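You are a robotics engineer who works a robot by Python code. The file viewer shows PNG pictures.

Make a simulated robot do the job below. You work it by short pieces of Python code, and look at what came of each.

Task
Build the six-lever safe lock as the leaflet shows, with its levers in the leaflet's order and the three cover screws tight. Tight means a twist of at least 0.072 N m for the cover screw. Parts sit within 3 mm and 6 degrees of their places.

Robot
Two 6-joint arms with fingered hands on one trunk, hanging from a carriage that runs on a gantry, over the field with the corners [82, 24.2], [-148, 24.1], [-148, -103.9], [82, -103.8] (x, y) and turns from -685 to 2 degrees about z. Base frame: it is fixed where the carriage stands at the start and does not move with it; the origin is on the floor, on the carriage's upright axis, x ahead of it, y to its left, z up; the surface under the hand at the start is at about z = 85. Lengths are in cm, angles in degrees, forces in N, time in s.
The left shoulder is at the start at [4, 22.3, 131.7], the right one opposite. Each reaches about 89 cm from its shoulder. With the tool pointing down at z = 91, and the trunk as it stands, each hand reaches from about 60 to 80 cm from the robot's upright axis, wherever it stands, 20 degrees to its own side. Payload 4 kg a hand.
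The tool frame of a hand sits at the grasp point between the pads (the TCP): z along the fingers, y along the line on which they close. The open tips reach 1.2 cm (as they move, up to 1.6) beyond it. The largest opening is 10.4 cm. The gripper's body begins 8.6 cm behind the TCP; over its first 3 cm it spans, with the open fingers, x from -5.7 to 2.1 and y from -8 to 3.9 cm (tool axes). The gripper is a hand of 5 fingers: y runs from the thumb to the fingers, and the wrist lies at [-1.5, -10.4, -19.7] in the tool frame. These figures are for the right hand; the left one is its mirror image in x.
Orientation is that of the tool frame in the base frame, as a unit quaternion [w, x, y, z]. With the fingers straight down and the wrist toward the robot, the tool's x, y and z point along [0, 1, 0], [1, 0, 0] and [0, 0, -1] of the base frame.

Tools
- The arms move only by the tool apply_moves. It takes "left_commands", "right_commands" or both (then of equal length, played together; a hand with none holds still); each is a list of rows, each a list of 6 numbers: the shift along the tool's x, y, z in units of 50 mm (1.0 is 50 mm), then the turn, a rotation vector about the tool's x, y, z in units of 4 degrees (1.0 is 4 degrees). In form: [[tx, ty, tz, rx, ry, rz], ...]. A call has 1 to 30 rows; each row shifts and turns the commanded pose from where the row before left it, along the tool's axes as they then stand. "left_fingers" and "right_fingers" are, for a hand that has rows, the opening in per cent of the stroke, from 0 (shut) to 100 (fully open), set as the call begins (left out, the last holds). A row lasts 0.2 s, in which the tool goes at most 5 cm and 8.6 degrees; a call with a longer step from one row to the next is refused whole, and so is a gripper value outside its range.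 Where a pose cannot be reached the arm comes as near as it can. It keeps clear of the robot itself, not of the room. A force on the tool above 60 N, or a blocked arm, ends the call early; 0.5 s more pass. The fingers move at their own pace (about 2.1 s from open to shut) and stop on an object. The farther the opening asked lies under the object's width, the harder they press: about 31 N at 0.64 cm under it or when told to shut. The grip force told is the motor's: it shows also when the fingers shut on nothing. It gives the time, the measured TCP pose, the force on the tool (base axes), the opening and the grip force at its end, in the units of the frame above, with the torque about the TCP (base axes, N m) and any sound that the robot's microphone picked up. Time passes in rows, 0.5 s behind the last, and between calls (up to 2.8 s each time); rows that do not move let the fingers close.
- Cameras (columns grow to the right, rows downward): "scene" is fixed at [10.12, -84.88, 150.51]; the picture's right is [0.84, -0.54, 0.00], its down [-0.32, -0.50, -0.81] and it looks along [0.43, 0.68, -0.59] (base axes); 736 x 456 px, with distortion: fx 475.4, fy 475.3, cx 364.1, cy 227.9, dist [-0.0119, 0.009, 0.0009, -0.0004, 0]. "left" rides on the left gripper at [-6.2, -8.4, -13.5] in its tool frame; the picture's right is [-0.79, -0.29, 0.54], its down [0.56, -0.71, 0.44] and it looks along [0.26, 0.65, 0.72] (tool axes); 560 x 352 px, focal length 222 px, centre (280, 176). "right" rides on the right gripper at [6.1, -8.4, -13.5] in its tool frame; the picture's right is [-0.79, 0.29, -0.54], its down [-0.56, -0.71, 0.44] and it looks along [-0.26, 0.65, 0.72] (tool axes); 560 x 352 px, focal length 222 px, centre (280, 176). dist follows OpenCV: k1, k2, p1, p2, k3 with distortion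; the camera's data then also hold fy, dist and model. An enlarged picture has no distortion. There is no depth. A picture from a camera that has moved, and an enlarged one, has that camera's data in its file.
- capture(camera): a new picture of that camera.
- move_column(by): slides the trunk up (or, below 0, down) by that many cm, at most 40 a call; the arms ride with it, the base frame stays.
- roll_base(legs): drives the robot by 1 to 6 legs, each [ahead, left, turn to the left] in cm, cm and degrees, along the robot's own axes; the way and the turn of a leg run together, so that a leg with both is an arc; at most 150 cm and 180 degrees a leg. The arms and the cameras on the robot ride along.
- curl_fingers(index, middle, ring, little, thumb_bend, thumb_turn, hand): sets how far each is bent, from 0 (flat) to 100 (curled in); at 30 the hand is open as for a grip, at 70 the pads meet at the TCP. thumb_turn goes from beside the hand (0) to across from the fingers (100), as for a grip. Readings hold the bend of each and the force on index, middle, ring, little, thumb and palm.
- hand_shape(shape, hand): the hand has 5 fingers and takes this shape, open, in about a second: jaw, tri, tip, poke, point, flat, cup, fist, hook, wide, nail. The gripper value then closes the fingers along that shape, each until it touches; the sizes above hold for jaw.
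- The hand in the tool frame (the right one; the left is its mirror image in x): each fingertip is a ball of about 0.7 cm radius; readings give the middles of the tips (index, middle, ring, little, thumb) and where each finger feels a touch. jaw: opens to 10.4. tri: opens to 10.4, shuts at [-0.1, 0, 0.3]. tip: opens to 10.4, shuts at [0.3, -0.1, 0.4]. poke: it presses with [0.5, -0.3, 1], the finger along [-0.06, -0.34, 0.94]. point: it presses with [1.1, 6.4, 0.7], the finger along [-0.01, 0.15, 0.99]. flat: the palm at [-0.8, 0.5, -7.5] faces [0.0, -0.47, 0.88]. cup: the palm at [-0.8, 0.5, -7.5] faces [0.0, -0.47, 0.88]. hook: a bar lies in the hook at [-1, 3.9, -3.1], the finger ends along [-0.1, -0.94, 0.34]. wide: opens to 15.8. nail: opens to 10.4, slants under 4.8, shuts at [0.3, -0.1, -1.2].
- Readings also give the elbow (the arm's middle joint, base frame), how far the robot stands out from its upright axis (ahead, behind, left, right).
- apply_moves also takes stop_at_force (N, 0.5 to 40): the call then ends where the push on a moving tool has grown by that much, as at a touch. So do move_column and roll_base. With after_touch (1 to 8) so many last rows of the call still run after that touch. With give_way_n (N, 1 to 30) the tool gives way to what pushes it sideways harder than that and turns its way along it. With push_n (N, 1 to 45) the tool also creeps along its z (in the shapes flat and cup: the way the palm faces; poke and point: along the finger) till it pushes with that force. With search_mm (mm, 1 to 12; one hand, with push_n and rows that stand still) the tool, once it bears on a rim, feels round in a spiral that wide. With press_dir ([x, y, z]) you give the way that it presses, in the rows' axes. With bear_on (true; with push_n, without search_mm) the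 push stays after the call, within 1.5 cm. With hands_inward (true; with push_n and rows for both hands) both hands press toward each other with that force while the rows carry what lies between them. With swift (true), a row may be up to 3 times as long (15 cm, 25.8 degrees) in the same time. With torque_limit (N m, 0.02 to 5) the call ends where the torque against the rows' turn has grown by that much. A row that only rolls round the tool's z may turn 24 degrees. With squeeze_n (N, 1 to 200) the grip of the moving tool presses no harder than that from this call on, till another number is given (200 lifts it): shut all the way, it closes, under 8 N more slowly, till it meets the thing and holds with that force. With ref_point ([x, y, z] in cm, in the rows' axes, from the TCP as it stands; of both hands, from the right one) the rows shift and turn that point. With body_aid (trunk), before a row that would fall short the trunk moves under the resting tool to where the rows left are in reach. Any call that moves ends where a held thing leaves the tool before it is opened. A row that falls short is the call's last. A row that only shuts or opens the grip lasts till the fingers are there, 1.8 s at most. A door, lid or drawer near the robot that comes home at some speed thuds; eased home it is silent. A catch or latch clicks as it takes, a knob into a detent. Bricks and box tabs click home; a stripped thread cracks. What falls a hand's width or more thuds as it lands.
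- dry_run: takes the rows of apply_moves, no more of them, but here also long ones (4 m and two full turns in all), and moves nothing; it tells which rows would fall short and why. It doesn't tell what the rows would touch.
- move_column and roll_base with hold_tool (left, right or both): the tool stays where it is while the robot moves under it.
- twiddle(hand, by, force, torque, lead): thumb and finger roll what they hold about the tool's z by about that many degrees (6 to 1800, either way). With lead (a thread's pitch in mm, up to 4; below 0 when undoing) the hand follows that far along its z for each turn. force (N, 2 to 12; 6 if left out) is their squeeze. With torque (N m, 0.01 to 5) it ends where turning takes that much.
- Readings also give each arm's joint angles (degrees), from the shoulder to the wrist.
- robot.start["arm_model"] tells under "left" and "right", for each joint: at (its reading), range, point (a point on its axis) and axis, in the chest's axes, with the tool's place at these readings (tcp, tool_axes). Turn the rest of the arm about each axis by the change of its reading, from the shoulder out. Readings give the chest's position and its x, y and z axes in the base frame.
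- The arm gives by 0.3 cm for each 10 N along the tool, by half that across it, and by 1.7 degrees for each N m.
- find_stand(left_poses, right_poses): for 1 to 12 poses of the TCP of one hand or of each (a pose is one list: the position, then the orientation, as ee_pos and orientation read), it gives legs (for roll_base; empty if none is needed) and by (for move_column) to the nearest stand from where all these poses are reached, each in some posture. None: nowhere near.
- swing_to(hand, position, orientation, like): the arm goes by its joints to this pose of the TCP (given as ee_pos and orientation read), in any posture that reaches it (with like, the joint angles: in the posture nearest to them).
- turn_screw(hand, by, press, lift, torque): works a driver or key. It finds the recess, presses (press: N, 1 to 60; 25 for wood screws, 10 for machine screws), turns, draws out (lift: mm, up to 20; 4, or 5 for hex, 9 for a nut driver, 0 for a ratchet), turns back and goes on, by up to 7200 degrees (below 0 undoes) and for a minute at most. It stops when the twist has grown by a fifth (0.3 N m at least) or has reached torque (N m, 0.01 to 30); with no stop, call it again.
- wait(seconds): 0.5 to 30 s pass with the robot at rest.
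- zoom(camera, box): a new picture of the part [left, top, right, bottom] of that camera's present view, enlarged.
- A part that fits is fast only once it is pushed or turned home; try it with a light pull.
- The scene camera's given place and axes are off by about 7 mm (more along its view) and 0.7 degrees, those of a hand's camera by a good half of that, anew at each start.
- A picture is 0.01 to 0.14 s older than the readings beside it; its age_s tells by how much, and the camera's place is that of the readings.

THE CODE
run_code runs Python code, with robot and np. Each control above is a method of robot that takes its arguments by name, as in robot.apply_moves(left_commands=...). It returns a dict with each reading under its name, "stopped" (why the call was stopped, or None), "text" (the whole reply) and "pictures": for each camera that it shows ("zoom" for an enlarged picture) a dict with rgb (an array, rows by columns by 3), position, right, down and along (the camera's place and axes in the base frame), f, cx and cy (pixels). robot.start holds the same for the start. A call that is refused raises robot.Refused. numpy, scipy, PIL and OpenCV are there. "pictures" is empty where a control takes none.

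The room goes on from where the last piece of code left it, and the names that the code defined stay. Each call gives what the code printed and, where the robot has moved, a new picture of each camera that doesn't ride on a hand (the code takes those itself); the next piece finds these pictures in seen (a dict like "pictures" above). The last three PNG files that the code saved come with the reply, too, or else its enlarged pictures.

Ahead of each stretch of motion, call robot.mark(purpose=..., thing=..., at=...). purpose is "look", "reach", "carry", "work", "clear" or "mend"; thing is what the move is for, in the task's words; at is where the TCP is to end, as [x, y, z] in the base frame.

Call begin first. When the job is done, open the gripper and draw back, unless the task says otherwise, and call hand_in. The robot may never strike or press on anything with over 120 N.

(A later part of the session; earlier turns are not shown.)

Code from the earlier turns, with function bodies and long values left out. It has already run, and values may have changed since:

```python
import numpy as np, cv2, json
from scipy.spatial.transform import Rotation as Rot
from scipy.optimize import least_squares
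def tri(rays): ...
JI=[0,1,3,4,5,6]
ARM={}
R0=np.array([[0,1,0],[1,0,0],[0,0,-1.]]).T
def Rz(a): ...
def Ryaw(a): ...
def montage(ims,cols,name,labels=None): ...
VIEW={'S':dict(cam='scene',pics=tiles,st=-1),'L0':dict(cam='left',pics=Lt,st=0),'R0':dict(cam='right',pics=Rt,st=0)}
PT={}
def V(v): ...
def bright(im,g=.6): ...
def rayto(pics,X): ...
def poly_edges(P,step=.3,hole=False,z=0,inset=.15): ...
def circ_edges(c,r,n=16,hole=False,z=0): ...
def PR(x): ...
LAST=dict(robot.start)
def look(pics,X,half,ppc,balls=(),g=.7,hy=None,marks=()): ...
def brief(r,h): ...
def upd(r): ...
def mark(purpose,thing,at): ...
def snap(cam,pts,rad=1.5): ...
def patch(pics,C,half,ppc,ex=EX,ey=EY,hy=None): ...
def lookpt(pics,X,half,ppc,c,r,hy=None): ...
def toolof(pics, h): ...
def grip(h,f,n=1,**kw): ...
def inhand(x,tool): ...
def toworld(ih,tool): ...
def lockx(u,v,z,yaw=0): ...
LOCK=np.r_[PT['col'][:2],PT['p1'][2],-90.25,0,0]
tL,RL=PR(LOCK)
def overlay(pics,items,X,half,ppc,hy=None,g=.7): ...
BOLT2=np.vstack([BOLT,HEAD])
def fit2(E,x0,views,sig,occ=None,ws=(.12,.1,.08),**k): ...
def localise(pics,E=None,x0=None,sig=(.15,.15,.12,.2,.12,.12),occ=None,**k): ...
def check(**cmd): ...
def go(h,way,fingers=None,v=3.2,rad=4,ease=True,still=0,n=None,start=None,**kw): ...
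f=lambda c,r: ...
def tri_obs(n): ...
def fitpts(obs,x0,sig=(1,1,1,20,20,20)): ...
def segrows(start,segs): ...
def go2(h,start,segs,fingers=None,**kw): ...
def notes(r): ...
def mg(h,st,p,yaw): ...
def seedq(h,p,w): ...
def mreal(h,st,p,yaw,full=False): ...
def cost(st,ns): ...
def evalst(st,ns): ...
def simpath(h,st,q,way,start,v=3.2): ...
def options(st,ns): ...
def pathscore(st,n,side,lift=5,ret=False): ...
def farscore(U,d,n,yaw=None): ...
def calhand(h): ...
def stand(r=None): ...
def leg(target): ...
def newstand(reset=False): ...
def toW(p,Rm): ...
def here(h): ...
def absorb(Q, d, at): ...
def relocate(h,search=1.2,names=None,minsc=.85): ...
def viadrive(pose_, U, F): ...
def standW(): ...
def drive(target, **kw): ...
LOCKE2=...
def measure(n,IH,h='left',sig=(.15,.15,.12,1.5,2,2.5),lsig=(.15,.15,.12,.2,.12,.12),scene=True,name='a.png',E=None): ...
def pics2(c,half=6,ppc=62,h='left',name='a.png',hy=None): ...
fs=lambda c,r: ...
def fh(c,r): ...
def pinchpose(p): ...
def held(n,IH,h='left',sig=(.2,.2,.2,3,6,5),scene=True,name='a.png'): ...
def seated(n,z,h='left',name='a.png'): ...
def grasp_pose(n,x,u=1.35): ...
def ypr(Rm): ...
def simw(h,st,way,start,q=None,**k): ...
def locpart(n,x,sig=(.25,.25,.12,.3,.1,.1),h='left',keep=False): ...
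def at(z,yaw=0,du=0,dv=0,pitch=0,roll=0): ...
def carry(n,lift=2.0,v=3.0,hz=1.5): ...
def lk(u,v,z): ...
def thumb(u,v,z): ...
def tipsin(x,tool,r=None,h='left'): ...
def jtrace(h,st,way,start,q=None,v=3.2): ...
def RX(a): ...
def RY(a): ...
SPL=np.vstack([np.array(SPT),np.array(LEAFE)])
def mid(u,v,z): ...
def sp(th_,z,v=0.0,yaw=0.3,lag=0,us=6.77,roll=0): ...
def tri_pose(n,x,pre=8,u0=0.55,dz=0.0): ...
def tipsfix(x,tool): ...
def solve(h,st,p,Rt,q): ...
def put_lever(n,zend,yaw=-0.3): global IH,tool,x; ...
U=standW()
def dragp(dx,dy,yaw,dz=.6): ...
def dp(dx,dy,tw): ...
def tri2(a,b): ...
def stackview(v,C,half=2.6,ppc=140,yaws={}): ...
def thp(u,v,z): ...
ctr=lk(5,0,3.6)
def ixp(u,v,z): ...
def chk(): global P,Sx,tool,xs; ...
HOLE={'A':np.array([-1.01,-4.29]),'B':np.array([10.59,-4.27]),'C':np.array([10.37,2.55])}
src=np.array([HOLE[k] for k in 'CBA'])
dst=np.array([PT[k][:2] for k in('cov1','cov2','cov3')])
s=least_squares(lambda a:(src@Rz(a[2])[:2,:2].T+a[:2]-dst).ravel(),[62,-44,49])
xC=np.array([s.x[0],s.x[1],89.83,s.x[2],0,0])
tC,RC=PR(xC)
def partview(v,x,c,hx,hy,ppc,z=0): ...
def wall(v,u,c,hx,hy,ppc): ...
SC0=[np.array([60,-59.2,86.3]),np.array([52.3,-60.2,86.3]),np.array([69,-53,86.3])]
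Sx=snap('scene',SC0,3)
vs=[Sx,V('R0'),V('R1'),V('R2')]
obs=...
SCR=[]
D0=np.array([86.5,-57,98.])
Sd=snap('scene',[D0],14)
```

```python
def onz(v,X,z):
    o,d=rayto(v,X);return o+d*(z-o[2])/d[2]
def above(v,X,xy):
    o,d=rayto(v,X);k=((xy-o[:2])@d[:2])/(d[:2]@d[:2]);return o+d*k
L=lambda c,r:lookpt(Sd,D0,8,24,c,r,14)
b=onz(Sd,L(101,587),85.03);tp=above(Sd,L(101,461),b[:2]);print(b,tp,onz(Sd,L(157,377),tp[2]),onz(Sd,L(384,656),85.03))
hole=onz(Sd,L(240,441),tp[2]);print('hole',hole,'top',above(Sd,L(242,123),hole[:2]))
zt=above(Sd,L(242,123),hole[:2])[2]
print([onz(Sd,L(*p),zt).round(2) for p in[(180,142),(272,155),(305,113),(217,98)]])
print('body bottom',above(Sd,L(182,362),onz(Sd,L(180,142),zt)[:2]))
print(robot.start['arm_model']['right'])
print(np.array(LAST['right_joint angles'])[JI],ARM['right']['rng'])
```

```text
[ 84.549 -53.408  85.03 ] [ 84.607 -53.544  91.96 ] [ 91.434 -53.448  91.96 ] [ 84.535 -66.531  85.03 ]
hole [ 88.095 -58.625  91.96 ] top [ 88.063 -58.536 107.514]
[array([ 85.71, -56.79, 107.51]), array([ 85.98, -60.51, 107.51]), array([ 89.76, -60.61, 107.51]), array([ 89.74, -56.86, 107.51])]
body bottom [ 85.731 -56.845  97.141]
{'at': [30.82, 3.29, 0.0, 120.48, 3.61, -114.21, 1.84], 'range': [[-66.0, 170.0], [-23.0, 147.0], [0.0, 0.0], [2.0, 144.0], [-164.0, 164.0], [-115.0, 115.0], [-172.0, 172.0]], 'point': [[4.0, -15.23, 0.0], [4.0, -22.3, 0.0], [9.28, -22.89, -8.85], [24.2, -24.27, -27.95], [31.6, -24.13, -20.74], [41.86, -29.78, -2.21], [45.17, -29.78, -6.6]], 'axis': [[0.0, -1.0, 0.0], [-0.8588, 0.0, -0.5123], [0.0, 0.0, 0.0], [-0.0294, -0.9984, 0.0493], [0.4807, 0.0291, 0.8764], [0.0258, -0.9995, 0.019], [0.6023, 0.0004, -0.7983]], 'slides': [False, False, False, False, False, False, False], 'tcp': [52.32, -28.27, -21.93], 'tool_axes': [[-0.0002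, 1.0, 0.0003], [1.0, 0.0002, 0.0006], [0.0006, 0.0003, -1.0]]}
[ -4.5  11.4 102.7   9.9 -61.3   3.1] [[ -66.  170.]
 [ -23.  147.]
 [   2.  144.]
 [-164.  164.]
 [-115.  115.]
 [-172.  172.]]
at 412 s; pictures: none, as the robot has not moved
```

```python
DRV=np.array([88.0,-58.6,107.5])
cp=(tC+RC@[4.9,-1.03,-2.0],Ryaw(xC[3]+90));cl=(lk(4.9,-1.03,2.4),Ryaw(LOCK[3]+90))
def best(h,st,p,R_,seeds):
    o=[solve(h,st,p,R_,np.array(s,float)) for s in seeds];return max(o,key=lambda a:a[1])
import itertools,time
t0=time.time();res=[]
for X,Y,Hd,Z in itertools.product(np.arange(10,42,5.),np.arange(-30,16,5.),(-30,-15,0),(146,153,160)):
    st=np.array([X,Y,Hd,Z])
    q,m=best('right',st,cp[0],cp[1],[[0,20,60,0,-70,-140]])
    if m<8:continue
    q1,m1=solve('right',st,cp[0]+[0,0,8],Rz(-15)@cp[1],q)
    q2,m2=solve('right',st,cl[0],cl[1],np.array([-10,10,100,0,-60,0.]));q3,m3=solve('right',st,cl[0]+[0,0,6],cl[1],q2)
    res.append((round(min(m,m1),1),round(min(m2,m3),1),X,Y,Hd,Z,q.round().tolist(),q2.round().tolist()))
print(time.time()-t0,len(res))
for a in sorted(res,key=lambda a:-min(a[0],a[1]))[:10]:print(a)
print()
for a in sorted(res,key=lambda a:-a[0])[:10]:print(a)
```

```text
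21.729578971862793 38
(np.float64(9.4), np.float64(15.8), np.float64(40.0), np.float64(10.0), 0, 153, [13.0, 29.0, 46.0, 43.0, -100.0, -163.0], [-42.0, 6.0, 106.0, 2.0, -27.0, 4.0])
(np.float64(7.5), np.float64(4.6), np.float64(35.0), np.float64(5.0), 0, 153, [19.0, 23.0, 44.0, 38.0, -100.0, -159.0], [-34.0, -4.0, 105.0, -3.0, -33.0, -1.0])
(np.float64(12.3), np.float64(4.3), np.float64(40.0), np.float64(5.0), 0, 153, [6.0, 26.0, 61.0, 45.0, -103.0, -154.0], [-42.0, -4.0, 107.0, -2.0, -28.0, -2.0])
(np.float64(11.3), np.float64(-3.7), np.float64(40.0), np.float64(0.0), 0, 160, [15.0, 17.0, 37.0, 35.0, -89.0, -161.0], [-35.0, -11.0, 87.0, -13.0, -16.0, 2.0])
(np.float64(4.8), np.float64(-6.4), np.float64(30.0), np.float64(0.0), 0, 153, [28.0, 17.0, 33.0, 32.0, -97.0, -158.0], [-27.0, -13.0, 100.0, -10.0, -36.0, -3.0])
(np.float64(6.7), np.float64(-7.8), np.float64(35.0), np.float64(0.0), 0, 153, [13.0, 19.0, 56.0, 38.0, -104.0, -151.0], [-34.0, -14.0, 104.0, -8.0, -32.0, -6.0])
(np.float64(10.5), np.float64(-8.8), np.float64(40.0), np.float64(0.0), 0, 153, [2.0, 22.0, 70.0, 43.0, -104.0, -147.0], [-42.0, -14.0, 106.0, -6.0, -28.0, -8.0])
(-9, -9, np.float64(20.0), np.float64(-25.0), 0, 146, [34.0, -7.0, 45.0, 21.0, -105.0, -133.0], [-14.0, -23.0, 88.0, -55.0, -38.0, 3.0])
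(-9, -9, np.float64(20.0), np.float64(-20.0), 0, 146, [34.0, -2.0, 45.0, 23.0, -106.0, -136.0], [-14.0, -23.0, 91.0, -45.0, -40.0, -1.0])
(-9, -9, np.float64(20.0), np.float64(-15.0), 0, 146, [35.0, 3.0, 42.0, 26.0, -107.0, -140.0], [-13.0, -23.0, 95.0, -36.0, -43.0, -4.0])

(np.float64(14.3), np.float64(-12.8), np.float64(40.0), np.float64(-5.0), 0, 160, [9.0, 13.0, 49.0, 33.0, -92.0, -154.0], [-35.0, -17.0, 84.0, -26.0, -12.0, 9.0])
(np.float64(12.9), np.float64(-9.8), np.float64(40.0), np.float64(-10.0), 0, 160, [6.0, 8.0, 56.0, 30.0, -94.0, -149.0], [-35.0, -20.0, 76.0, -65.0, -7.0, 46.0])
(np.float64(12.3), np.float64(4.3), np.float64(40.0), np.float64(5.0), 0, 153, [6.0, 26.0, 61.0, 45.0, -103.0, -154.0], [-42.0, -4.0, 107.0, -2.0, -28.0, -2.0])
(np.float64(12.2), np.float64(-11.6), np.float64(35.0), np.float64(-10.0), 0, 160, [19.0, 8.0, 38.0, 28.0, -89.0, -152.0], [-28.0, -22.0, 76.0, -45.0, -13.0, 25.0])
(np.float64(11.8), np.float64(-10.8), np.float64(40.0), np.float64(-15.0), 0, 160, [5.0, 3.0, 59.0, 26.0, -94.0, -145.0], [-34.0, -21.0, 71.0, -101.0, -7.0, 81.0])
(np.float64(11.6), -9, np.float64(35.0), np.float64(-15.0), 0, 160, [16.0, 3.0, 44.0, 25.0, -90.0, -147.0], [-27.0, -23.0, 69.0, -77.0, -10.0, 56.0])
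(np.float64(11.3), np.float64(-3.7), np.float64(40.0), np.float64(0.0), 0, 160, [15.0, 17.0, 37.0, 35.0, -89.0, -161.0], [-35.0, -11.0, 87.0, -13.0, -16.0, 2.0])
(np.float64(10.5), np.float64(-8.8), np.float64(40.0), np.float64(0.0), 0, 153, [2.0, 22.0, 70.0, 43.0, -104.0, -147.0], [-42.0, -14.0, 106.0, -6.0, -28.0, -8.0])
(np.float64(9.4), np.float64(15.8), np.float64(40.0), np.float64(10.0), 0, 153, [13.0, 29.0, 46.0, 43.0, -100.0, -163.0], [-42.0, 6.0, 106.0, 2.0, -27.0, 4.0])
(np.float64(9.0), -9, np.float64(40.0), np.float64(-5.0), 0, 153, [-0.0, 17.0, 76.0, 39.0, -106.0, -143.0], [-42.0, -23.0, 105.0, -11.0, -25.0, -13.0])
at 412 s; pictures: none, as the robot has not moved
```

```python
res=[]
for X,Y in itertools.product(np.arange(8,27,2.),np.arange(-66,-34,3.)):
    st=np.array([X,Y,U[2],145.75])
    q,m=solve('left',st,cp[0],cp[1],np.array([10,20,50,10,-90,145.]))
    if m<5:continue
    q1,m1=solve('left',st,cp[0]+[0,0,7],Rz(-10)@cp[1],q)
    res.append((round(min(m,m1),1),round(m,1),X,Y,q.round().tolist(),q1.round().tolist()))
for a in sorted(res,key=lambda a:-a[0])[:12]:print(a)
print()
for z in(0,7):print(solve('left',U,cl[0]+[0,0,z],cl[1],np.array([-14,3,106,-12,-58,25.])))
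print()
# right hand: screws
res=[]
tg=[(s+[0,0,.2]) for s in SCR]+[lk(*HOLE[k],z) for k in 'ABC' for z in(5.5,8.5)]
t0=time.time()
for X,Y,Hd,yw in itertools.product((0,5,10,15),(-20,-14,-8,-2),(0,),(0,20,40)):
    st=np.array([X,Y,Hd,145.75]);ms=[]
    for p in tg:
        q,m=solve('right',st,p,Ryaw(yw),np.array([-5,11,100,10,-60,-yw]));ms.append(round(m))
        if m<0:break
    res.append((min(ms),X,Y,Hd,yw,ms))
for a in sorted(res,key=lambda a:-a[0])[:12]:print(a)
```

```text
(-9, np.float64(6.1), np.float64(8.0), np.float64(-66.0), [19.0, 25.0, 53.0, 11.0, -109.0, 158.0], [11.0, 28.0, 75.0, 12.0, -115.0, 152.0])
(-9, np.float64(5.1), np.float64(8.0), np.float64(-63.0), [20.0, 22.0, 52.0, 9.0, -110.0, 159.0], [14.0, 25.0, 74.0, 8.0, -115.0, 152.0])
(-9, np.float64(5.7), np.float64(8.0), np.float64(-51.0), [31.0, 11.0, 42.0, 0.0, -109.0, 165.0], [25.0, 11.0, 64.0, -5.0, -115.0, 155.0])

(array([-13.652,  -1.824, 100.757, -25.478, -57.512,  41.822]), np.float64(8.176316904317591))
(array([-12.977,  -2.588, 113.745, -23.307, -69.888,  35.324]), np.float64(7.412043521378721))

(-9, 0, -20, 0, 0, [27, 27, -9])
(-9, 0, -20, 0, 20, [32, 32, -9])
(-9, 0, -20, 0, 40, [-9])
(-9, 0, -14, 0, 0, [34, 34, -9])
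(-9, 0, -14, 0, 20, [-9])
(-9, 0, -14, 0, 40, [-9])
(-9, 0, -8, 0, 0, [-9])
(-9, 0, -8, 0, 20, [-9])
(-9, 0, -8, 0, 40, [-9])
(-9, 0, -2, 0, 0, [-9])
(-9, 0, -2, 0, 20, [-9])
(-9, 0, -2, 0, 40, [-9])
at 412 s; pictures: none, as the robot has not moved
```

```python
def search(h,poses,seed,Xs,Ys,Hs,Zs,lim=5):
    res=[]
    for X,Y,Hd,Z in itertools.product(Xs,Ys,Hs,Zs):
        st=np.array([X,Y,Hd,Z],float);q=np.array(seed,float);ms=[];qs=[]
        for p,R_ in poses:
            q,m=solve(h,st,p,R_,q);ms.append(round(m));qs.append(q.round().astype(int).tolist())
            if m<lim:break
        else:res.append((min(ms),st.tolist(),ms,qs))
    return sorted(res,key=lambda a:-a[0])
t0=time.time()
r1=search('left',[cp,(cp[0]+[0,0,7],Rz(-10)@cp[1])],[10,20,50,10,-90,145.],range(12,34,4),range(-62,-33,4),(-35,-20),(152,157))
for a in r1[:8]:print(a)
print(time.time()-t0)
cl2=(cl[0],Rz(180)@cl[1])
r2=search('left',[cl2,(cl2[0]+[0,0,6],cl2[1])],[10,20,50,0,-90,-140.],range(10,40,5),range(-40,1,5),(-35,-60),(146,154))
for a in r2[:8]:print(a)
print(time.time()-t0)
```

```text
(10, [20.0, -62.0, -20.0, 157.0], [11, 10], [[26, 2, 28, -11, -88, 161], [13, 1, 61, -18, -105, 148]])
(7, [16.0, -62.0, -35.0, 157.0], [9, 7], [[17, 15, 38, 5, -92, 163], [5, 16, 68, 3, -108, 157]])
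(7, [20.0, -58.0, -20.0, 157.0], [7, 8], [[30, -1, 21, -13, -86, 165], [15, -3, 57, -21, -105, 151]])
(7, [24.0, -62.0, -20.0, 157.0], [11, 7], [[14, 1, 45, -12, -95, 161], [6, 0, 70, -19, -108, 148]])
(6, [16.0, -58.0, -35.0, 157.0], [6, 6], [[20, 11, 35, 3, -92, 166], [8, 12, 66, -1, -109, 158]])
(6, [28.0, -62.0, -20.0, 157.0], [10, 6], [[6, 0, 56, -13, -98, 161], [-1, -2, 77, -21, -109, 148]])
(6, [32.0, -62.0, -20.0, 157.0], [8, 6], [[-1, -2, 65, -14, -99, 162], [-7, -4, 84, -23, -109, 148]])
(5, [24.0, -58.0, -20.0, 157.0], [8, 5], [[17, -2, 42, -14, -94, 164], [8, -5, 67, -23, -108, 150]])
4.711755752563477
(30, [10.0, -35.0, -60.0, 154.0], [30, 32], [[-22, 45, 74, 77, -85, -142], [-34, 58, 89, 90, -79, -134]])
(29, [15.0, -30.0, -60.0, 154.0], [29, 33], [[-24, 39, 86, 71, -86, -131], [-33, 52, 100, 82, -81, -123]])
(28, [15.0, -25.0, -60.0, 146.0], [28, 29], [[-27, 49, 104, 79, -87, -116], [-37, 68, 114, 93, -74, -110]])
(27, [20.0, -30.0, -60.0, 154.0], [31, 27], [[-30, 36, 95, 67, -84, -127], [-39, 49, 108, 77, -78, -117]])
(26, [10.0, -30.0, -60.0, 154.0], [26, 29], [[-16, 40, 75, 71, -89, -138], [-26, 52, 90, 83, -86, -128]])
(25, [20.0, -25.0, -60.0, 154.0], [25, 27], [[-23, 31, 94, 62, -90, -124], [-30, 41, 108, 71, -88, -114]])
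(25, [25.0, -25.0, -60.0, 154.0], [25, 26], [[-28, 26, 100, 57, -90, -121], [-34, 35, 114, 64, -89, -111]])
(24, [10.0, -40.0, -60.0, 154.0], [25, 24], [[-27, 48, 72, 81, -82, -147], [-42, 62, 87, 96, -72, -140]])
9.276564121246338
at 412 s; pictures: none, as the robot has not moved
```

```python
cp2=(cp[0],Rz(180)@cp[1]);print(ypr(cp2[1]),ypr(cl2[1]))
mid=((cp2[0]+cl2[0])/2+[0,0,6.5],Ryaw(-110))
poses=[cp2,(cp2[0]+[0,0,7],cp2[1]),((cp2[0]*3+cl2[0])/4+[0,0,7],Ryaw(-75)),mid,((cp2[0]+3*cl2[0])/4+[0,0,6.5],Ryaw(-145)),(cl2[0]+[0,0,6],cl2[1]),cl2]
t0=time.time()
r3=search('left',poses,[-15,15,100,0,-55,0.],range(6,24,4),range(-42,-21,4),(-35,-45,-55),(145.75,151),lim=6)
print(time.time()-t0)
for a in r3[:8]:print(a[:3],a[3][0],a[3][-1])
print()
for a in [a for a in r3 if a[1][3]<146][:12]:print(a[:3],a[3][0],a[3][-1])
```

```text
[-41.019   0.      0.   ] [179.75   0.     0.  ]
4.57853102684021
(26, [10.0, -38.0, -55.0, 151.0], [33, 39, 27, 26, 30, 32, 26]) [-21, 23, 88, 9, -32, 23] [-22, 48, 80, 77, -89, -141]
(25, [14.0, -34.0, -55.0, 151.0], [25, 30, 31, 27, 30, 32, 26]) [-20, 15, 91, 0, -36, 23] [-24, 44, 90, 73, -89, -132]
(23, [14.0, -30.0, -55.0, 145.75], [23, 27, 25, 25, 28, 31, 24]) [-17, 13, 100, 0, -48, 22] [-25, 49, 101, 79, -91, -121]
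(22, [10.0, -34.0, -55.0, 151.0], [29, 35, 35, 34, 38, 28, 22]) [-16, 19, 87, 6, -36, 21] [-17, 44, 81, 73, -93, -137]
(21, [6.0, -42.0, -55.0, 151.0], [41, 36, 24, 29, 35, 29, 21]) [-22, 31, 84, 18, -28, 21] [-17, 49, 67, 77, -91, -151]
(21, [6.0, -38.0, -55.0, 151.0], [37, 43, 32, 35, 41, 26, 21]) [-16, 27, 83, 15, -32, 19] [-13, 46, 69, 74, -94, -147]
(21, [14.0, -30.0, -55.0, 151.0], [21, 24, 34, 35, 38, 25, 21]) [-14, 11, 88, -2, -39, 21] [-19, 39, 90, 69, -94, -129]
(21, [18.0, -42.0, -45.0, 151.0], [23, 27, 29, 28, 31, 27, 21]) [-24, 13, 96, 7, -36, 9] [-24, 41, 92, 66, -94, -138]

(23, [14.0, -30.0, -55.0, 145.75], [23, 27, 25, 25, 28, 31, 24]) [-17, 13, 100, 0, -48, 22] [-25, 49, 101, 79, -91, -121]
(20, [6.0, -34.0, -55.0, 145.75], [37, 38, 32, 30, 36, 30, 20]) [-15, 27, 93, 13, -43, 22] [-17, 53, 83, 82, -95, -135]
(20, [10.0, -34.0, -55.0, 145.75], [33, 32, 26, 20, 24, 27, 27]) [-19, 23, 98, 7, -44, 25] [-26, 55, 93, 84, -88, -130]
(20, [10.0, -30.0, -55.0, 145.75], [28, 33, 31, 32, 36, 29, 20]) [-13, 18, 96, 5, -47, 22] [-19, 49, 93, 79, -95, -126]
(20, [14.0, -42.0, -45.0, 145.75], [30, 27, 26, 23, 28, 30, 20]) [-22, 20, 104, 11, -44, 12] [-24, 51, 96, 77, -95, -134]
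(18, [18.0, -38.0, -45.0, 145.75], [19, 22, 21, 25, 29, 29, 18]) [-22, 9, 106, 3, -48, 9] [-25, 46, 104, 72, -97, -127]
(18, [18.0, -30.0, -55.0, 145.75], [18, 20, 21, 21, 20, 24, 27]) [-21, 8, 104, -6, -48, 21] [-31, 48, 108, 77, -88, -117]
(17, [14.0, -26.0, -55.0, 145.75], [18, 21, 27, 29, 33, 24, 17]) [-11, 8, 97, -3, -50, 20] [-18, 43, 100, 73, -98, -119]
(16, [6.0, -30.0, -55.0, 145.75], [32, 38, 37, 41, 42, 21, 16]) [-9, 22, 90, 10, -46, 20] [-11, 48, 83, 77, -99, -132]
(14, [10.0, -42.0, -45.0, 145.75], [34, 32, 32, 34, 40, 22, 14]) [-17, 24, 99, 16, -44, 11] [-16, 49, 87, 74, -101, -139]
(14, [10.0, -26.0, -55.0, 145.75], [23, 27, 33, 36, 41, 19, 14]) [-7, 13, 92, 2, -49, 19] [-12, 43, 92, 73, -101, -124]
(14, [14.0, -38.0, -45.0, 145.75], [24, 28, 26, 32, 37, 22, 14]) [-17, 14, 102, 8, -48, 9] [-18, 45, 97, 72, -101, -131]
at 412 s; pictures: none, as the robot has not moved
```

```python
G=np.array([11,-32,-55,145.75]);DEP=2.5
cp2=(tC+RC@[4.9,-1.03,-DEP],Ryaw(xC[3]-90))
tool=here('left');up=(np.array([63.0,-17.5,96.]),Ryaw(-19))
way=[(tool[0]+[.35,0,1.8],tool[1]),up];print(simw('left',standW(),way,tool),viadrive(up,G,U)[0])
mark('clear','spring block',up[0]);r=go('left',way,start=tool,v=2.2,rad=1.5)
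mark('reach','cover',cp2[0])
r=upd(robot.hand_shape(shape='wide',hand='left'));print(r['left_fingertips'],r['left_opening'])
# last look at the open lock
P=snap('left',[lk(u,v,zz) for u in(0,4,8,12) for v in(-4,2) for zz in(0,4)],2.5);Sx=snap('scene',[ctr],10)
P,Q,d=localise(P,LOCKE2)
xs,info=fit2(SPL,lockx(3.37,2.75,3.88,1),[P,Sx],(.1,.1,.1,3,1,1));print('spring',((xs[:3]-tL)@RL).round(2),(xs[3:]-[LOCK[3],0,0]).round(1),info)
montage([look(v,lk(6,-1,2),9,42,hy=7) for v in (Sx,P)],2,'a.png');VIEW['open']=dict(S=Sx,P=P)
print(BOLT2.shape,BOLT2[:,:3].min(0),BOLT2[:,:3].max(0))
```

```text
(array([-15.,  13., 114.,  -1., -64.,  24.]), np.float64(16.0), 62, 7) [54.083  7.843 96.   ]
t=413.7 left p=[ 63.04 -17.46  96.  ] ypr=[-19.1  -0.1   0.1] F=[-0.6, 0.6, 0.4] T=[-0.01, -0.01, 0.01] open=7.11 grip=0.1 ff=[0.1, 0.0, 0.0, 0.1, 0.1, 0.0] stop=None

[[-1.43, 8.41, -1.67], [1.0, 8.38, -1.53], [3.24, 7.97, -1.46], [5.93, 7.35, -3.41], [-0.16, -8.22, -1.13]] 14.69
localise [ 0.001 -0.057 -0.134 -0.046 -0.003  0.056] {'n': 261, 'inl': 244, 'med': 0.009, 'sd': array([0.01, 0.01, 0.02, 0.06, 0.09, 0.09])}
spring [3.35 2.68 3.9 ] [0.7 0.3 0.3] {'n': 99, 'inl': 98, 'med': 0.008, 'sd': array([0.02, 0.02, 0.02, 0.54, 0.63, 0.77])}
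(118, 6) [-4.92 -1.36  0.  ] [7.25 1.36 1.55]
at 415 s; pictures: scene, a.png
```

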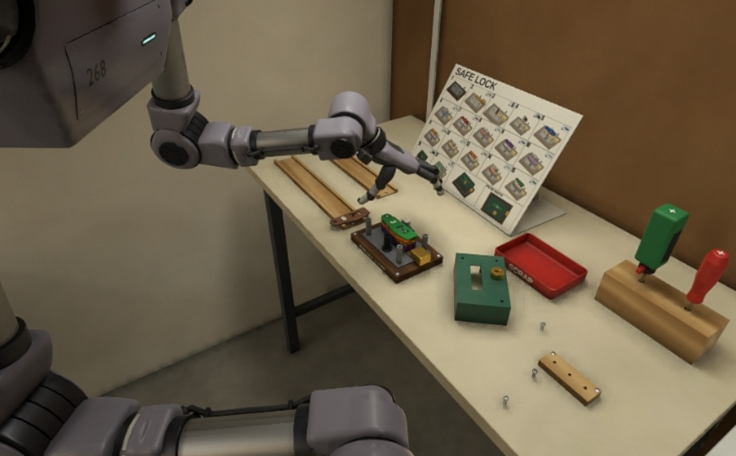

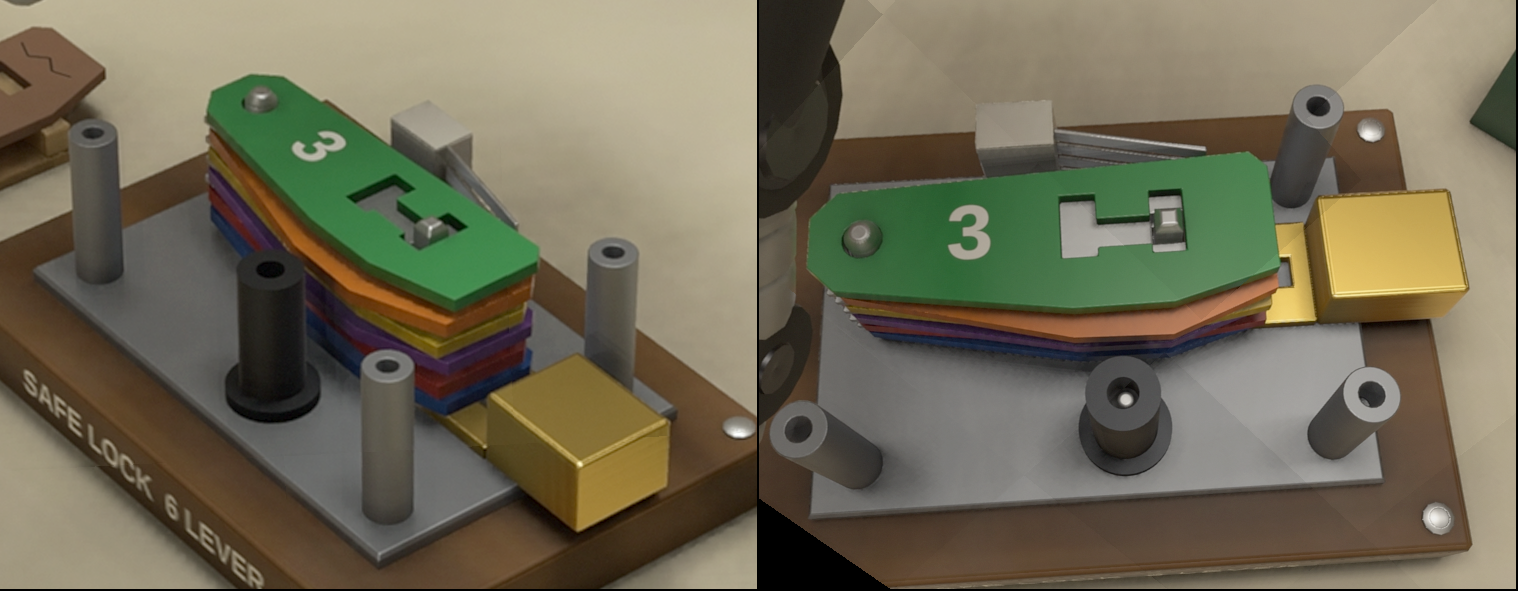

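```python
xb,info=fit2(BOLT2[BOLT2[:,2]>1],lockx(6.75,0,.42),[P,Sx],(.1,.1,.1,1,1,1));t,Rm=PR(xb);print('bolt',((t-tL)@RL).round(2),((t+Rm@[5.3,0,1.55]-tL)@RL).round(2),(xb[3:]-[LOCK[3],0,0]).round(1),info)
# cover model
COV=np.array(poly_edges([(-2.53,-5.8),(12.05,-5.8),(12.05,3.75),(-2.53,3.75)],step=.35)+poly_edges([(1.33,-1.02),(8.55,-1.02),(8.55,1.0),(1.33,1.0)],step=.4,hole=True)+sum([circ_edges(HOLE[k],.3,10,hole=True) for k in 'ABC'],[])+circ_edges((5.6,-3.8),1.2,20,z=1.6))
Sc=snap('scene',[tC+RC@[5,-1,0]],11)
xc,info=fit2(COV,xC,[Sc,V('R2'),V('R1'),V('R0')],(.1,.1,.1,.5,.3,.3));print(xc,xc-xC,info)
montage([overlay(v,[(COV,xc)],tC+RC@[5,-1,0],9,42,hy=8) for v in (Sc,V('R2'))],2,'b.png')
r=drive(G[:3]);brief(r,'left')
tool=here('left');hov=(cp2[0]+[0,0,DEP+1.6],cp2[1]);yg=ypr(cp2[1])[0]
way=[(hov[0]+[0,0,2],hov[1],yg),hov+(yg,)];print(tool[0],simw('left',standW(),way+[cp2+(yg,)],tool))
```

```text
bolt [ 6.69 -0.01  0.39] [11.98 -0.01  1.99] [-0.2 -0.5 -0.7] {'n': 80, 'inl': 64, 'med': 0.014, 'sd': array([0.05, 0.02, 0.05, 0.46, 0.43, 0.54])}
[ 62.073 -43.36   89.855  49.071   0.183  -0.038] [-0.007 -0.019  0.025  0.089  0.183 -0.038] {'n': 648, 'inl': 570, 'med': 0.016, 'sd': array([0.01, 0.01, 0.01, 0.05, 0.05, 0.07])}
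drive [ 10.987 -31.981 -55.164 145.84 ] None []
t=416.6 left p=[ 62.78 -44.45  96.02] ypr=[-39.3   0.    0. ] F=[-0.3, -0.5, 0.1] T=[0.02, 0.02, -0.01] open=15.82 grip=0.0 ff=[0.1, 0.0, 0.0, 0.0, 0.0, 0.1] stop=None
[ 62.751 -44.57   95.94 ] (array([-17.,  19.,  97.,   5., -45.,  23.]), np.float64(28.8), 45, 6)
at 417 s; pictures: scene, b.png
```

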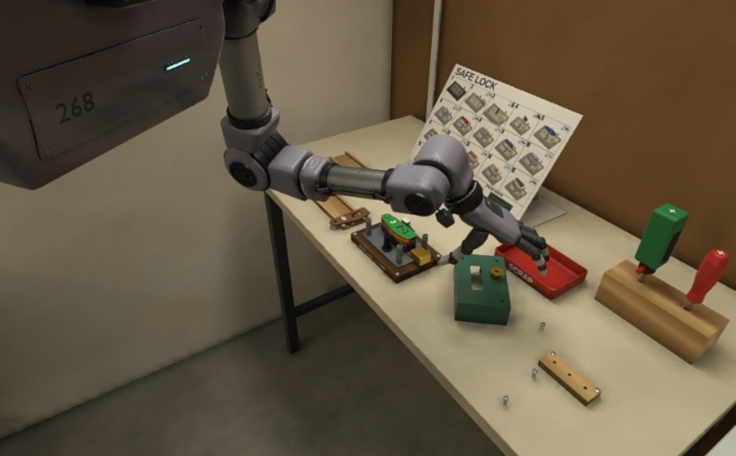

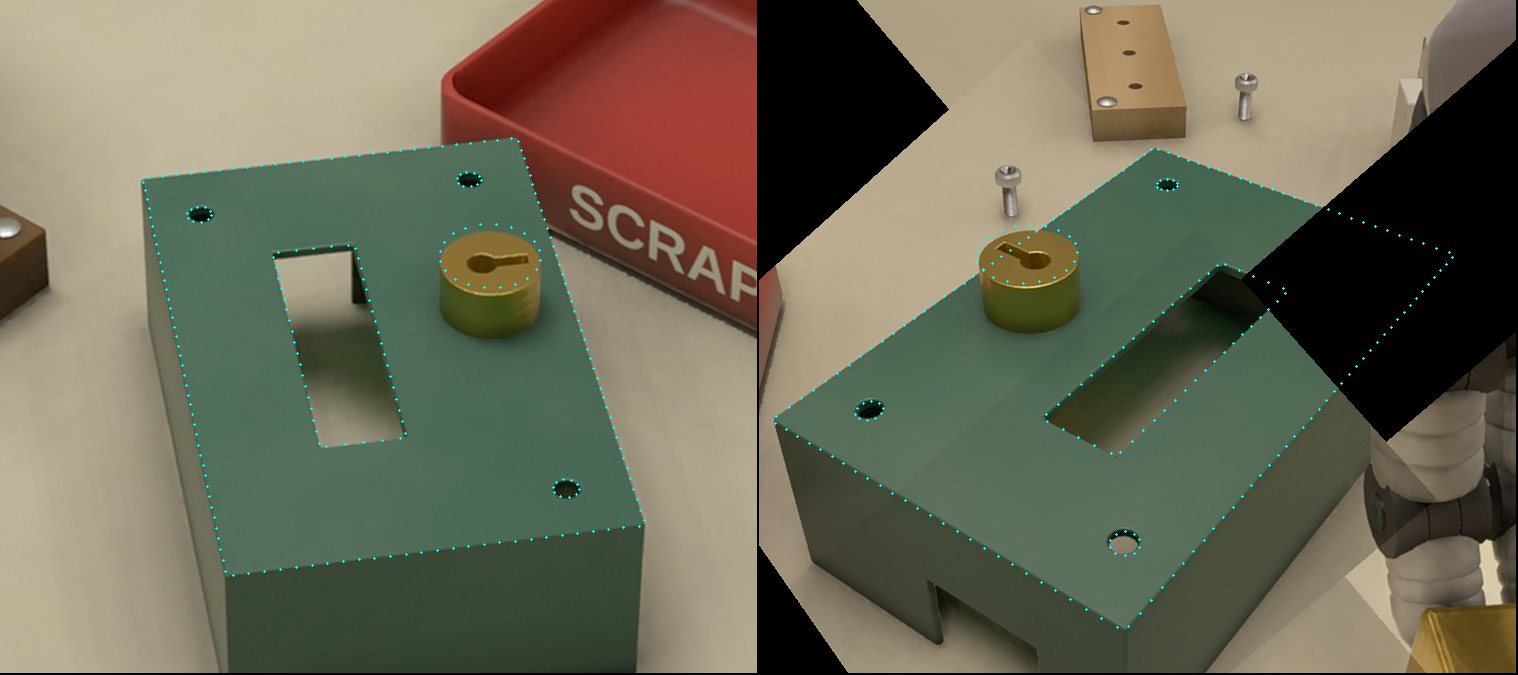

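```python
COV=np.array(poly_edges([(-2.53,-5.8),(12.05,-5.8),(12.05,3.75),(-2.53,3.75)],step=.35)+poly_edges([(1.33,-1.02),(8.55,-1.02),(8.55,1.0),(1.33,1.0)],step=.4,hole=True)+sum([circ_edges(HOLE[k],.3,10,hole=True) for k in 'ABC'],[])+circ_edges((5.6,-3.8),1.2,20,z=1.4))
xc,info=fit2(COV,xC,[Sc,V('R2'),V('R1'),V('R0')],(.1,.1,.1,.5,.1,.1));print(xc,info);xC=xc;tC,RC=PR(xC)
def covpts(x):
    t,Rm=PR(x);return [t+Rm@[u,v,0] for u in(-1,5,11) for v in(-4.5,2.5)]
P0=snap('left',covpts(xC)+[DRV,DRV-[0,0,8],DRV-[0,0,16],DRV-[0,10,3],DRV-[0,10,16]],3.5);t0_=toolof(P0,'left')
P,Q,d=localise(P0,COV,xC,sig=(.4,.4,.12,.5,.12,.12));absorb(Q,d,t0_[0]);tool=toolof(P,'left');print(tool[0],standW());VIEW['drvL']=P
montage([overlay(P,[(COV,xC)],tC+RC@[5,-1,0],9,38,hy=9),look(P,np.array([88,-60,98.]),12,28,hy=12)],2,'a.png')
```

```text
[ 62.065 -43.371  89.852  49.095   0.091  -0.013] {'n': 676, 'inl': 629, 'med': 0.016, 'sd': array([0.01, 0.01, 0.01, 0.05, 0.04, 0.06])}
localise [-0.023 -0.092 -0.26  -0.063  0.041  0.029] {'n': 141, 'inl': 131, 'med': 0.01, 'sd': array([0.02, 0.01, 0.03, 0.1 , 0.1 , 0.11])}
[ 62.781 -44.428  96.121] [ 10.991 -31.947 -55.101 145.84 ]
at 417 s; pictures: a.png
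```

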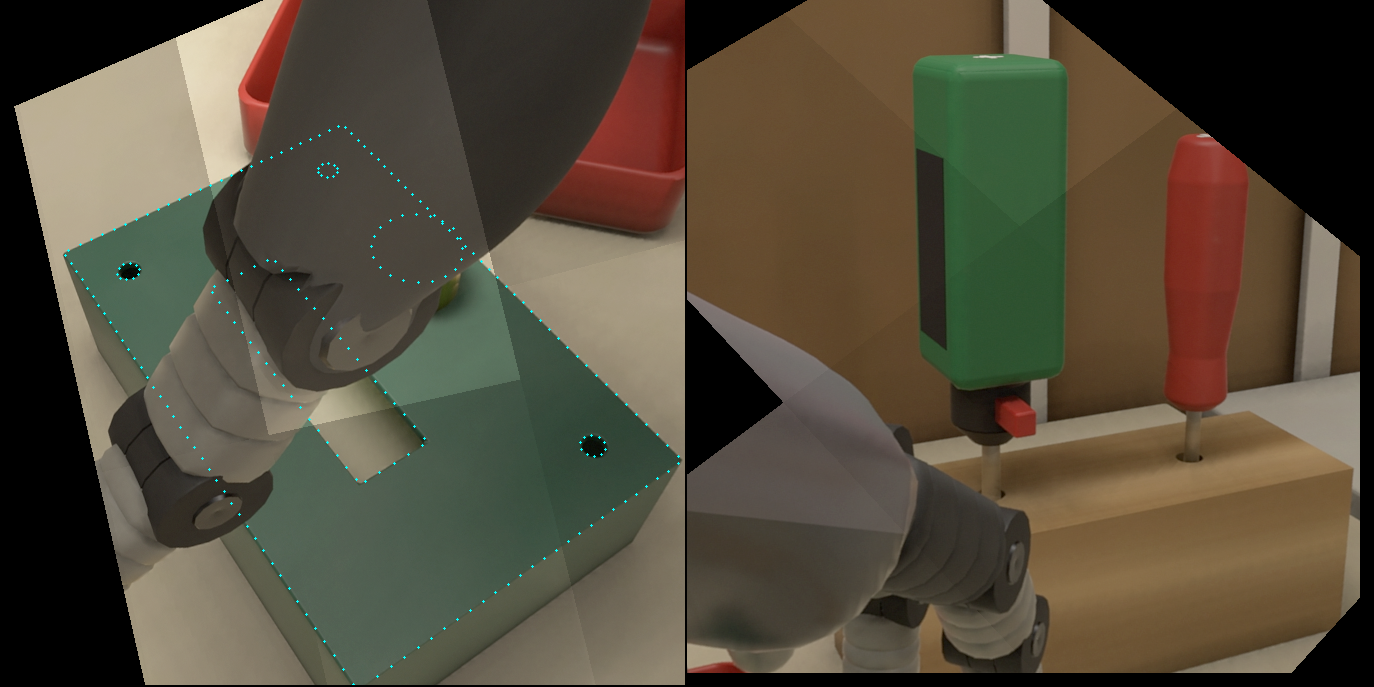

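```python
cp2=(tC+RC@[5.0,-1.03,-DEP],Ryaw(xC[3]-90));yg=ypr(cp2[1])[0]
mark('reach','cover',cp2[0])
r=go('left',[(cp2[0]+[0,0,5.2],cp2[1],yg),cp2+(yg,)],start=tool,fingers=76,v=2.4,rad=2)
P=snap('left',covpts(xC),3.5);P,Q,d=localise(P,COV,xC);tool=toolof(P,'left');print(tool[0]-cp2[0],ypr(tool[1]))
def tipsall(x,tool,h='left'):
    t,Rm=PR(x);print('tips in part',[((tool[0]+tool[1]@np.array(a)-t)@Rm).round(2).tolist() for a in np.array(LAST[h+'_fingertips'])])
tipsall(xC,tool)
Sx=snap('scene',[tC+RC@[5,-1,0]],11)
montage([overlay(v,[(COV,xC)],tC+RC@[5,-1,0],9,40,hy=8) for v in (Sx,P)],2,'a.png')
```

```text
t=418.6 left p=[ 66.14 -40.25  87.3 ] ypr=[-40.8   0.1   0. ] F=[-0.1, 1.1, -0.2] T=[0.02, 0.0, -0.01] open=11.82 grip=0.1 ff=[0.0, 0.0, 0.0, 0.1, 0.0, 0.0] stop=None

localise [ 0.037  0.048 -0.085  0.064  0.038 -0.072] {'n': 167, 'inl': 152, 'med': 0.011, 'sd': array([0.01, 0.01, 0.02, 0.1 , 0.09, 0.09])}
[-0.083 -0.017 -0.038] [-40.747   0.073   0.03 ]
tips in part [[3.67, -7.65, -2.52], [5.99, -7.66, -2.52], [8.13, -7.69, -2.17], [10.64, -7.22, -0.1], [4.86, 5.76, -2.18]]
at 419 s; pictures: scene, a.png
```

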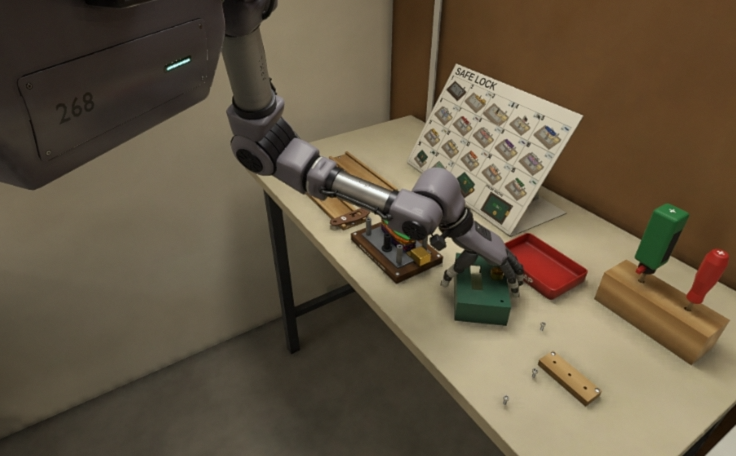

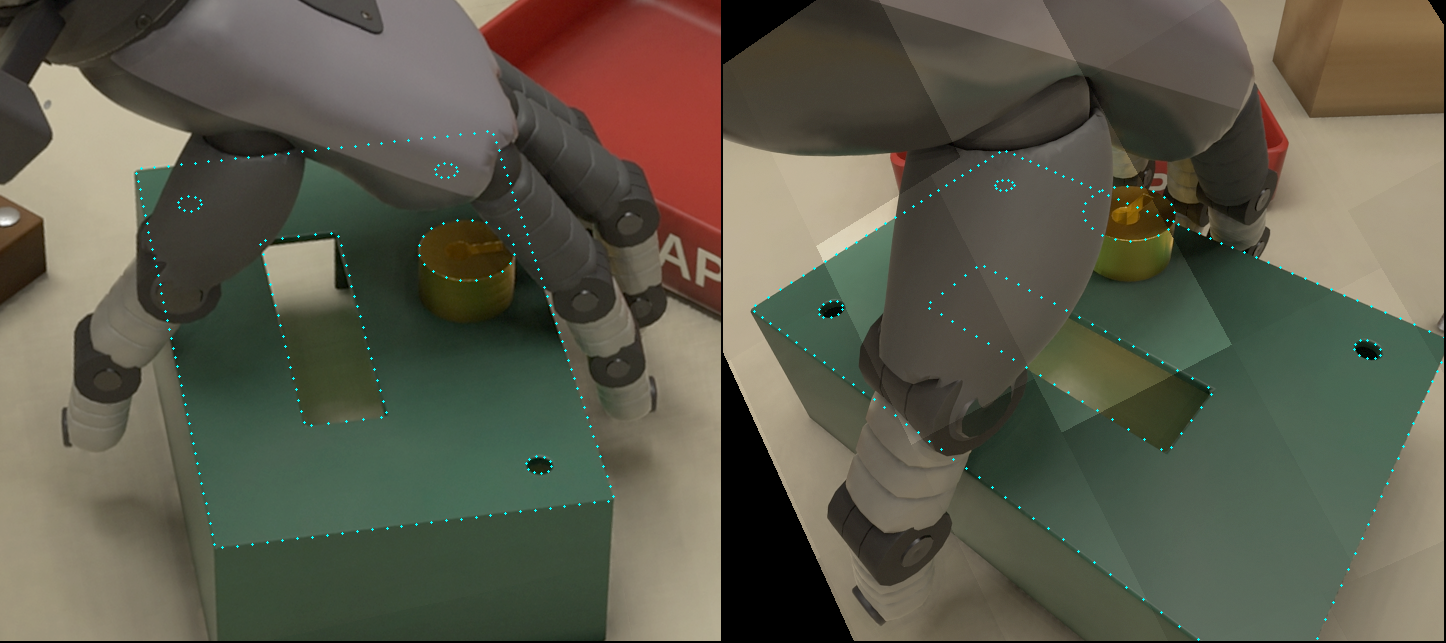

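```python
mark('work','cover',tool[0])
r=grip('left',40,n=3,squeeze_n=15);print([l for l in LAST['text'].split('\n') if 'touch' in l])
def heldc(IH,sig=(.2,.2,.2,3,3,3),name='a.png',scene=True):
    tl=here('left');x0=toworld(IH,tl);t,Rm=PR(x0);c=t+Rm@[5,-1,0]
    P=snap('left',covpts(x0),3.5);Sx=snap('scene',[c],11);tool=toolof(P,'left')
    x,info=fit2(COV,toworld(IH,tool),[P,Sx] if scene else [P],sig);I2=inhand(x,tool)
    print('world',x.round(2),info);print('in hand',I2[0],Rot.from_matrix(R0@I2[1]).as_euler('ZYX',degrees=True).round(1))
    montage([overlay(v,[(COV,x)],c,9,40,hy=8) for v in (Sx,P)],2,name);return x,I2,tool
x,IH,tool=heldc(inhand(xC,tool));tipsall(x,tool)
```

```text
t=419.9 left p=[ 66.21 -40.36  87.58] ypr=[-41.   -0.3   0. ] F=[-1.4, 1.7, 8.7] T=[-0.01, 0.02, 0.04] open=10.1 grip=14.9 ff=[19.0, 2.8, 1.1, 3.0, 27.3, 0.1] stop=None
tips [[-1.13, 5.92, 0.25], [1.0, 4.92, 0.34], [2.97, 4.91, 0.01], [5.38, 5.18, -1.56], [0.07, -6.45, -0.03]]
['left_touch: [[-1.11, 4.37, -2.19], [1.02, 4.4, 0.32], [3.01, 4.47, 0.01], [5.28, 4.36, -2.26], [-0.16, -5.21, -2.15]]']
world [ 62.05 -43.07  89.69  49.77  -0.28  -0.35] {'n': 318, 'inl': 260, 'med': 0.016, 'sd': array([0.01, 0.01, 0.01, 0.08, 0.08, 0.14])}
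in hand [-4.929 -1.315 -2.121] [90.5 -0.3 -0.1]
tips in part [[3.72, -7.27, -2.4], [5.86, -6.29, -2.49], [7.83, -6.3, -2.17], [10.24, -6.59, -0.62], [5.04, 5.09, -2.11]]
at 420 s; pictures: scene, a.png
```

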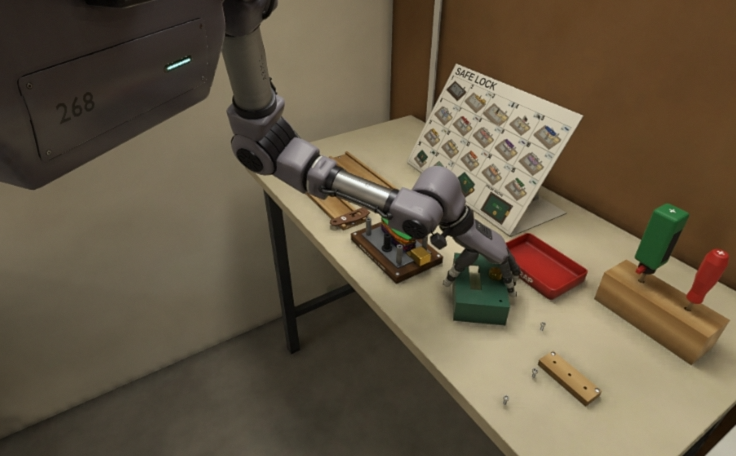

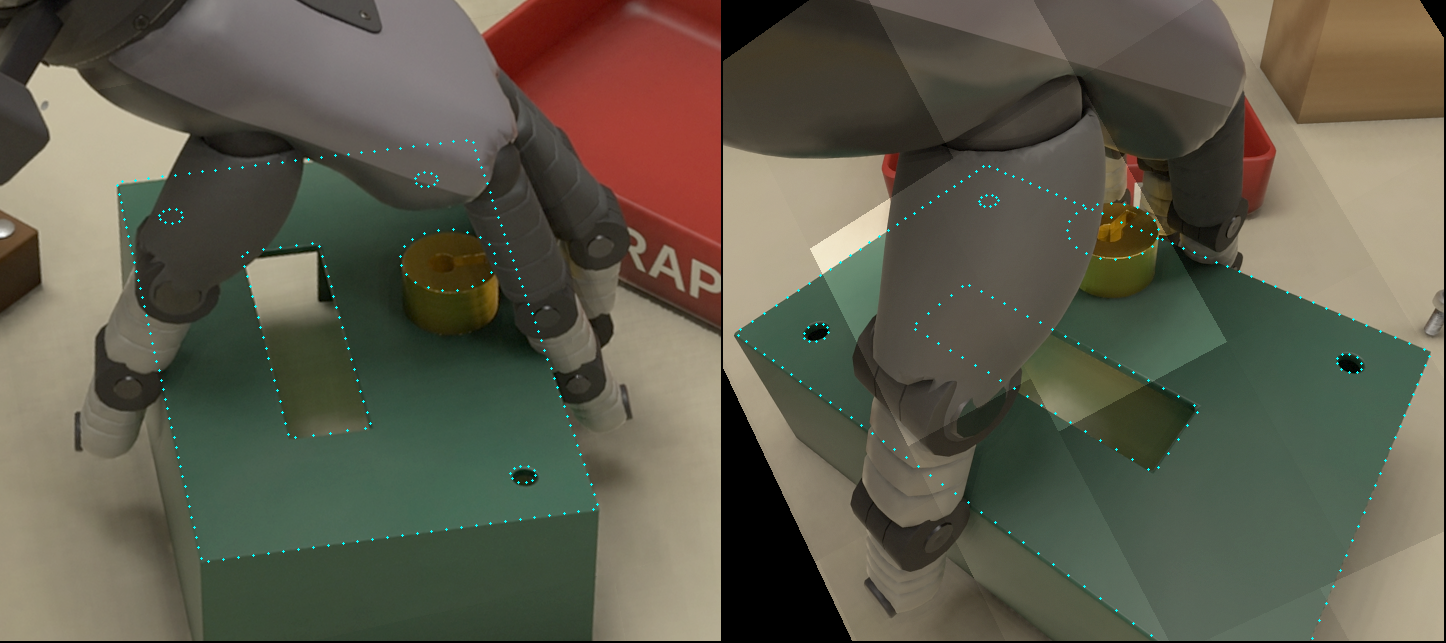

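```python
IH0=IH;mark('carry','cover',tool[0]+[0,0,1.6])
r=go2('left',tool,[(tool[0]+[0,0,1.6],tool[1],4)]);print([l for l in LAST['text'].split('\n') if 'touch' in l])
x,IH,tool=heldc(IH,sig=(.3,.3,.4,3,5,5));tipsall(x,tool)
```

```text
t=421.2 left p=[ 66.15 -40.16  88.77] ypr=[-41.    0.2  -0.1] F=[0.7, 0.8, 0.3] T=[0.05, 0.06, -0.04] open=9.87 grip=15.1 ff=[6.2, 5.5, 2.9, 0.7, 15.0, 0.0] stop=None
['left_touch: [[-1.12, 4.47, -1.08], [0.97, 4.49, 0.43], [2.98, 4.39, 0.09], [5.31, 4.45, -1.02], [-0.09, -5.13, -0.95]]']
world [ 61.96 -43.28  89.89  50.39   0.36   0.19] {'n': 343, 'inl': 278, 'med': 0.022, 'sd': array([0.01, 0.01, 0.01, 0.08, 0.07, 0.14])}
in hand [-4.99  -1.262 -1.017] [91.1  0.2 -0. ]
tips in part [[3.75, -6.81, -1.42], [5.87, -6.3, -1.34], [7.8, -6.32, -1.1], [10.15, -6.03, 0.46], [5.08, 4.64, -1.12]]
at 421 s; pictures: scene, a.png
```

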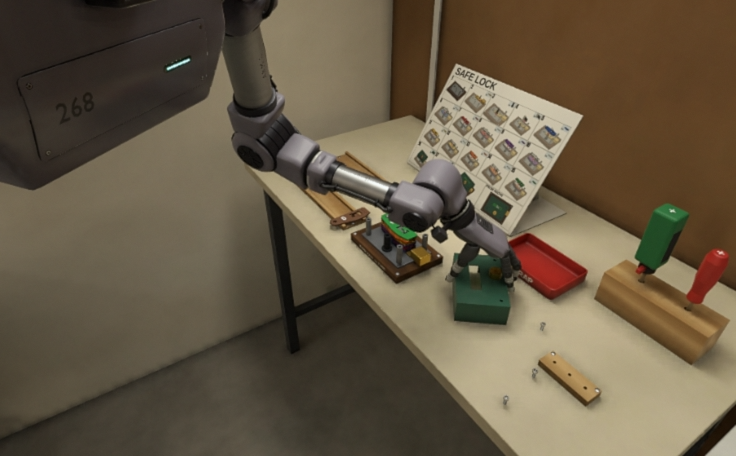

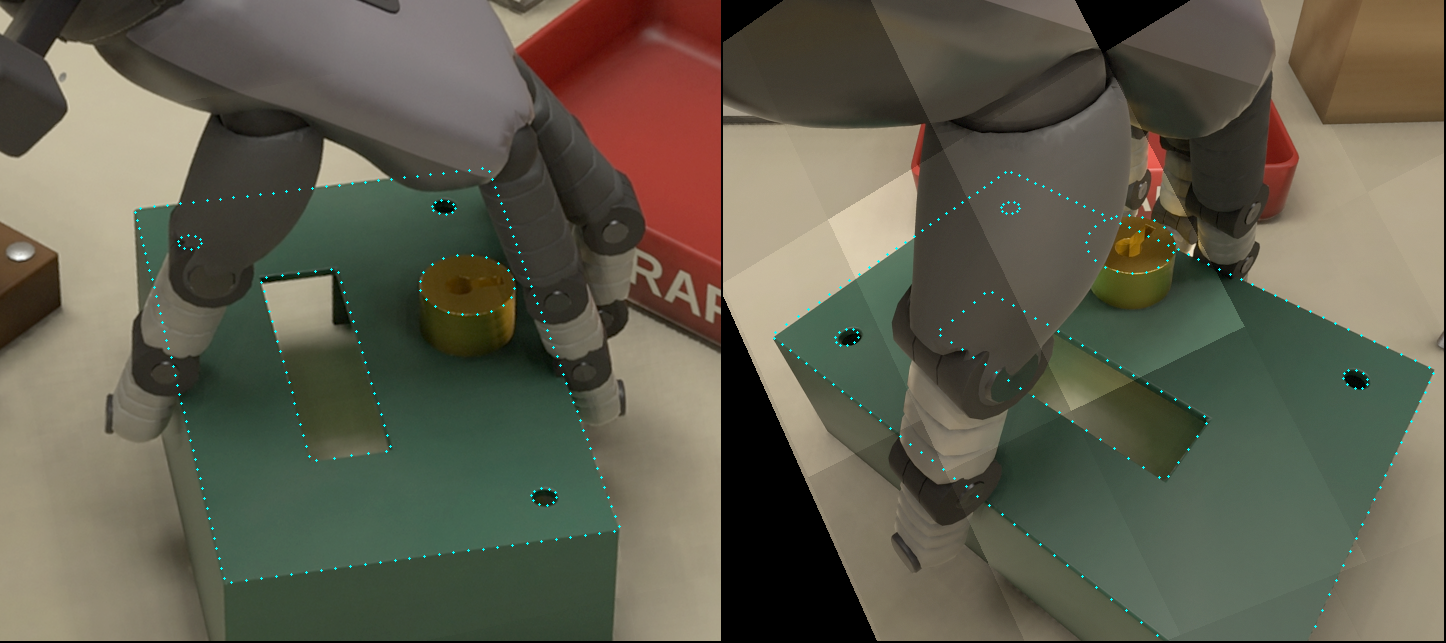

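```python
tool=here('left')
r=go2('left',tool,[(tool[0]+[0,0,1.2],tool[1],4),(tool[0]+[0,0,1.2],tool[1],2)]);print([l for l in LAST['text'].split('\n') if 'touch' in l or 'mean' in l])
x,IH,tool=heldc(IH,sig=(.3,.3,.5,3,5,5));tipsall(x,tool)
```

```text
t=422.9 left p=[ 66.31 -40.26  90.28] ypr=[-40.7   0.3  -0. ] F=[-0.4, 1.0, 5.6] T=[0.17, 0.29, 0.02] open=9.72 grip=13.0 ff=[5.6, 4.7, 1.7, 0.1, 11.7, 0.0] stop=None
['left_mean force: [0.16, -0.16, 1.16]', 'left_touch: [[-1.02, 4.0, -0.7], [1.03, 4.13, 0.48], [3.02, 3.96, 0.22], -, [0.01, -5.47, 0.45]]', 'right_mean force: [-0.2, -0.02, -0.04]']
world [ 61.72 -43.13  90.32  50.89   0.34  -7.01] {'n': 370, 'inl': 253, 'med': 0.03, 'sd': array([0.01, 0.01, 0.01, 0.09, 0.06, 0.16])}
in hand [-5.027 -1.694 -0.033] [91.6  0.2 -7.2]
tips in part [[3.86, -6.66, -1.29], [5.84, -6.36, -1.2], [7.85, -6.3, -0.91], [10.31, -7.65, 0.88], [5.21, 4.13, 0.28]]
at 423 s; pictures: scene, a.png
```

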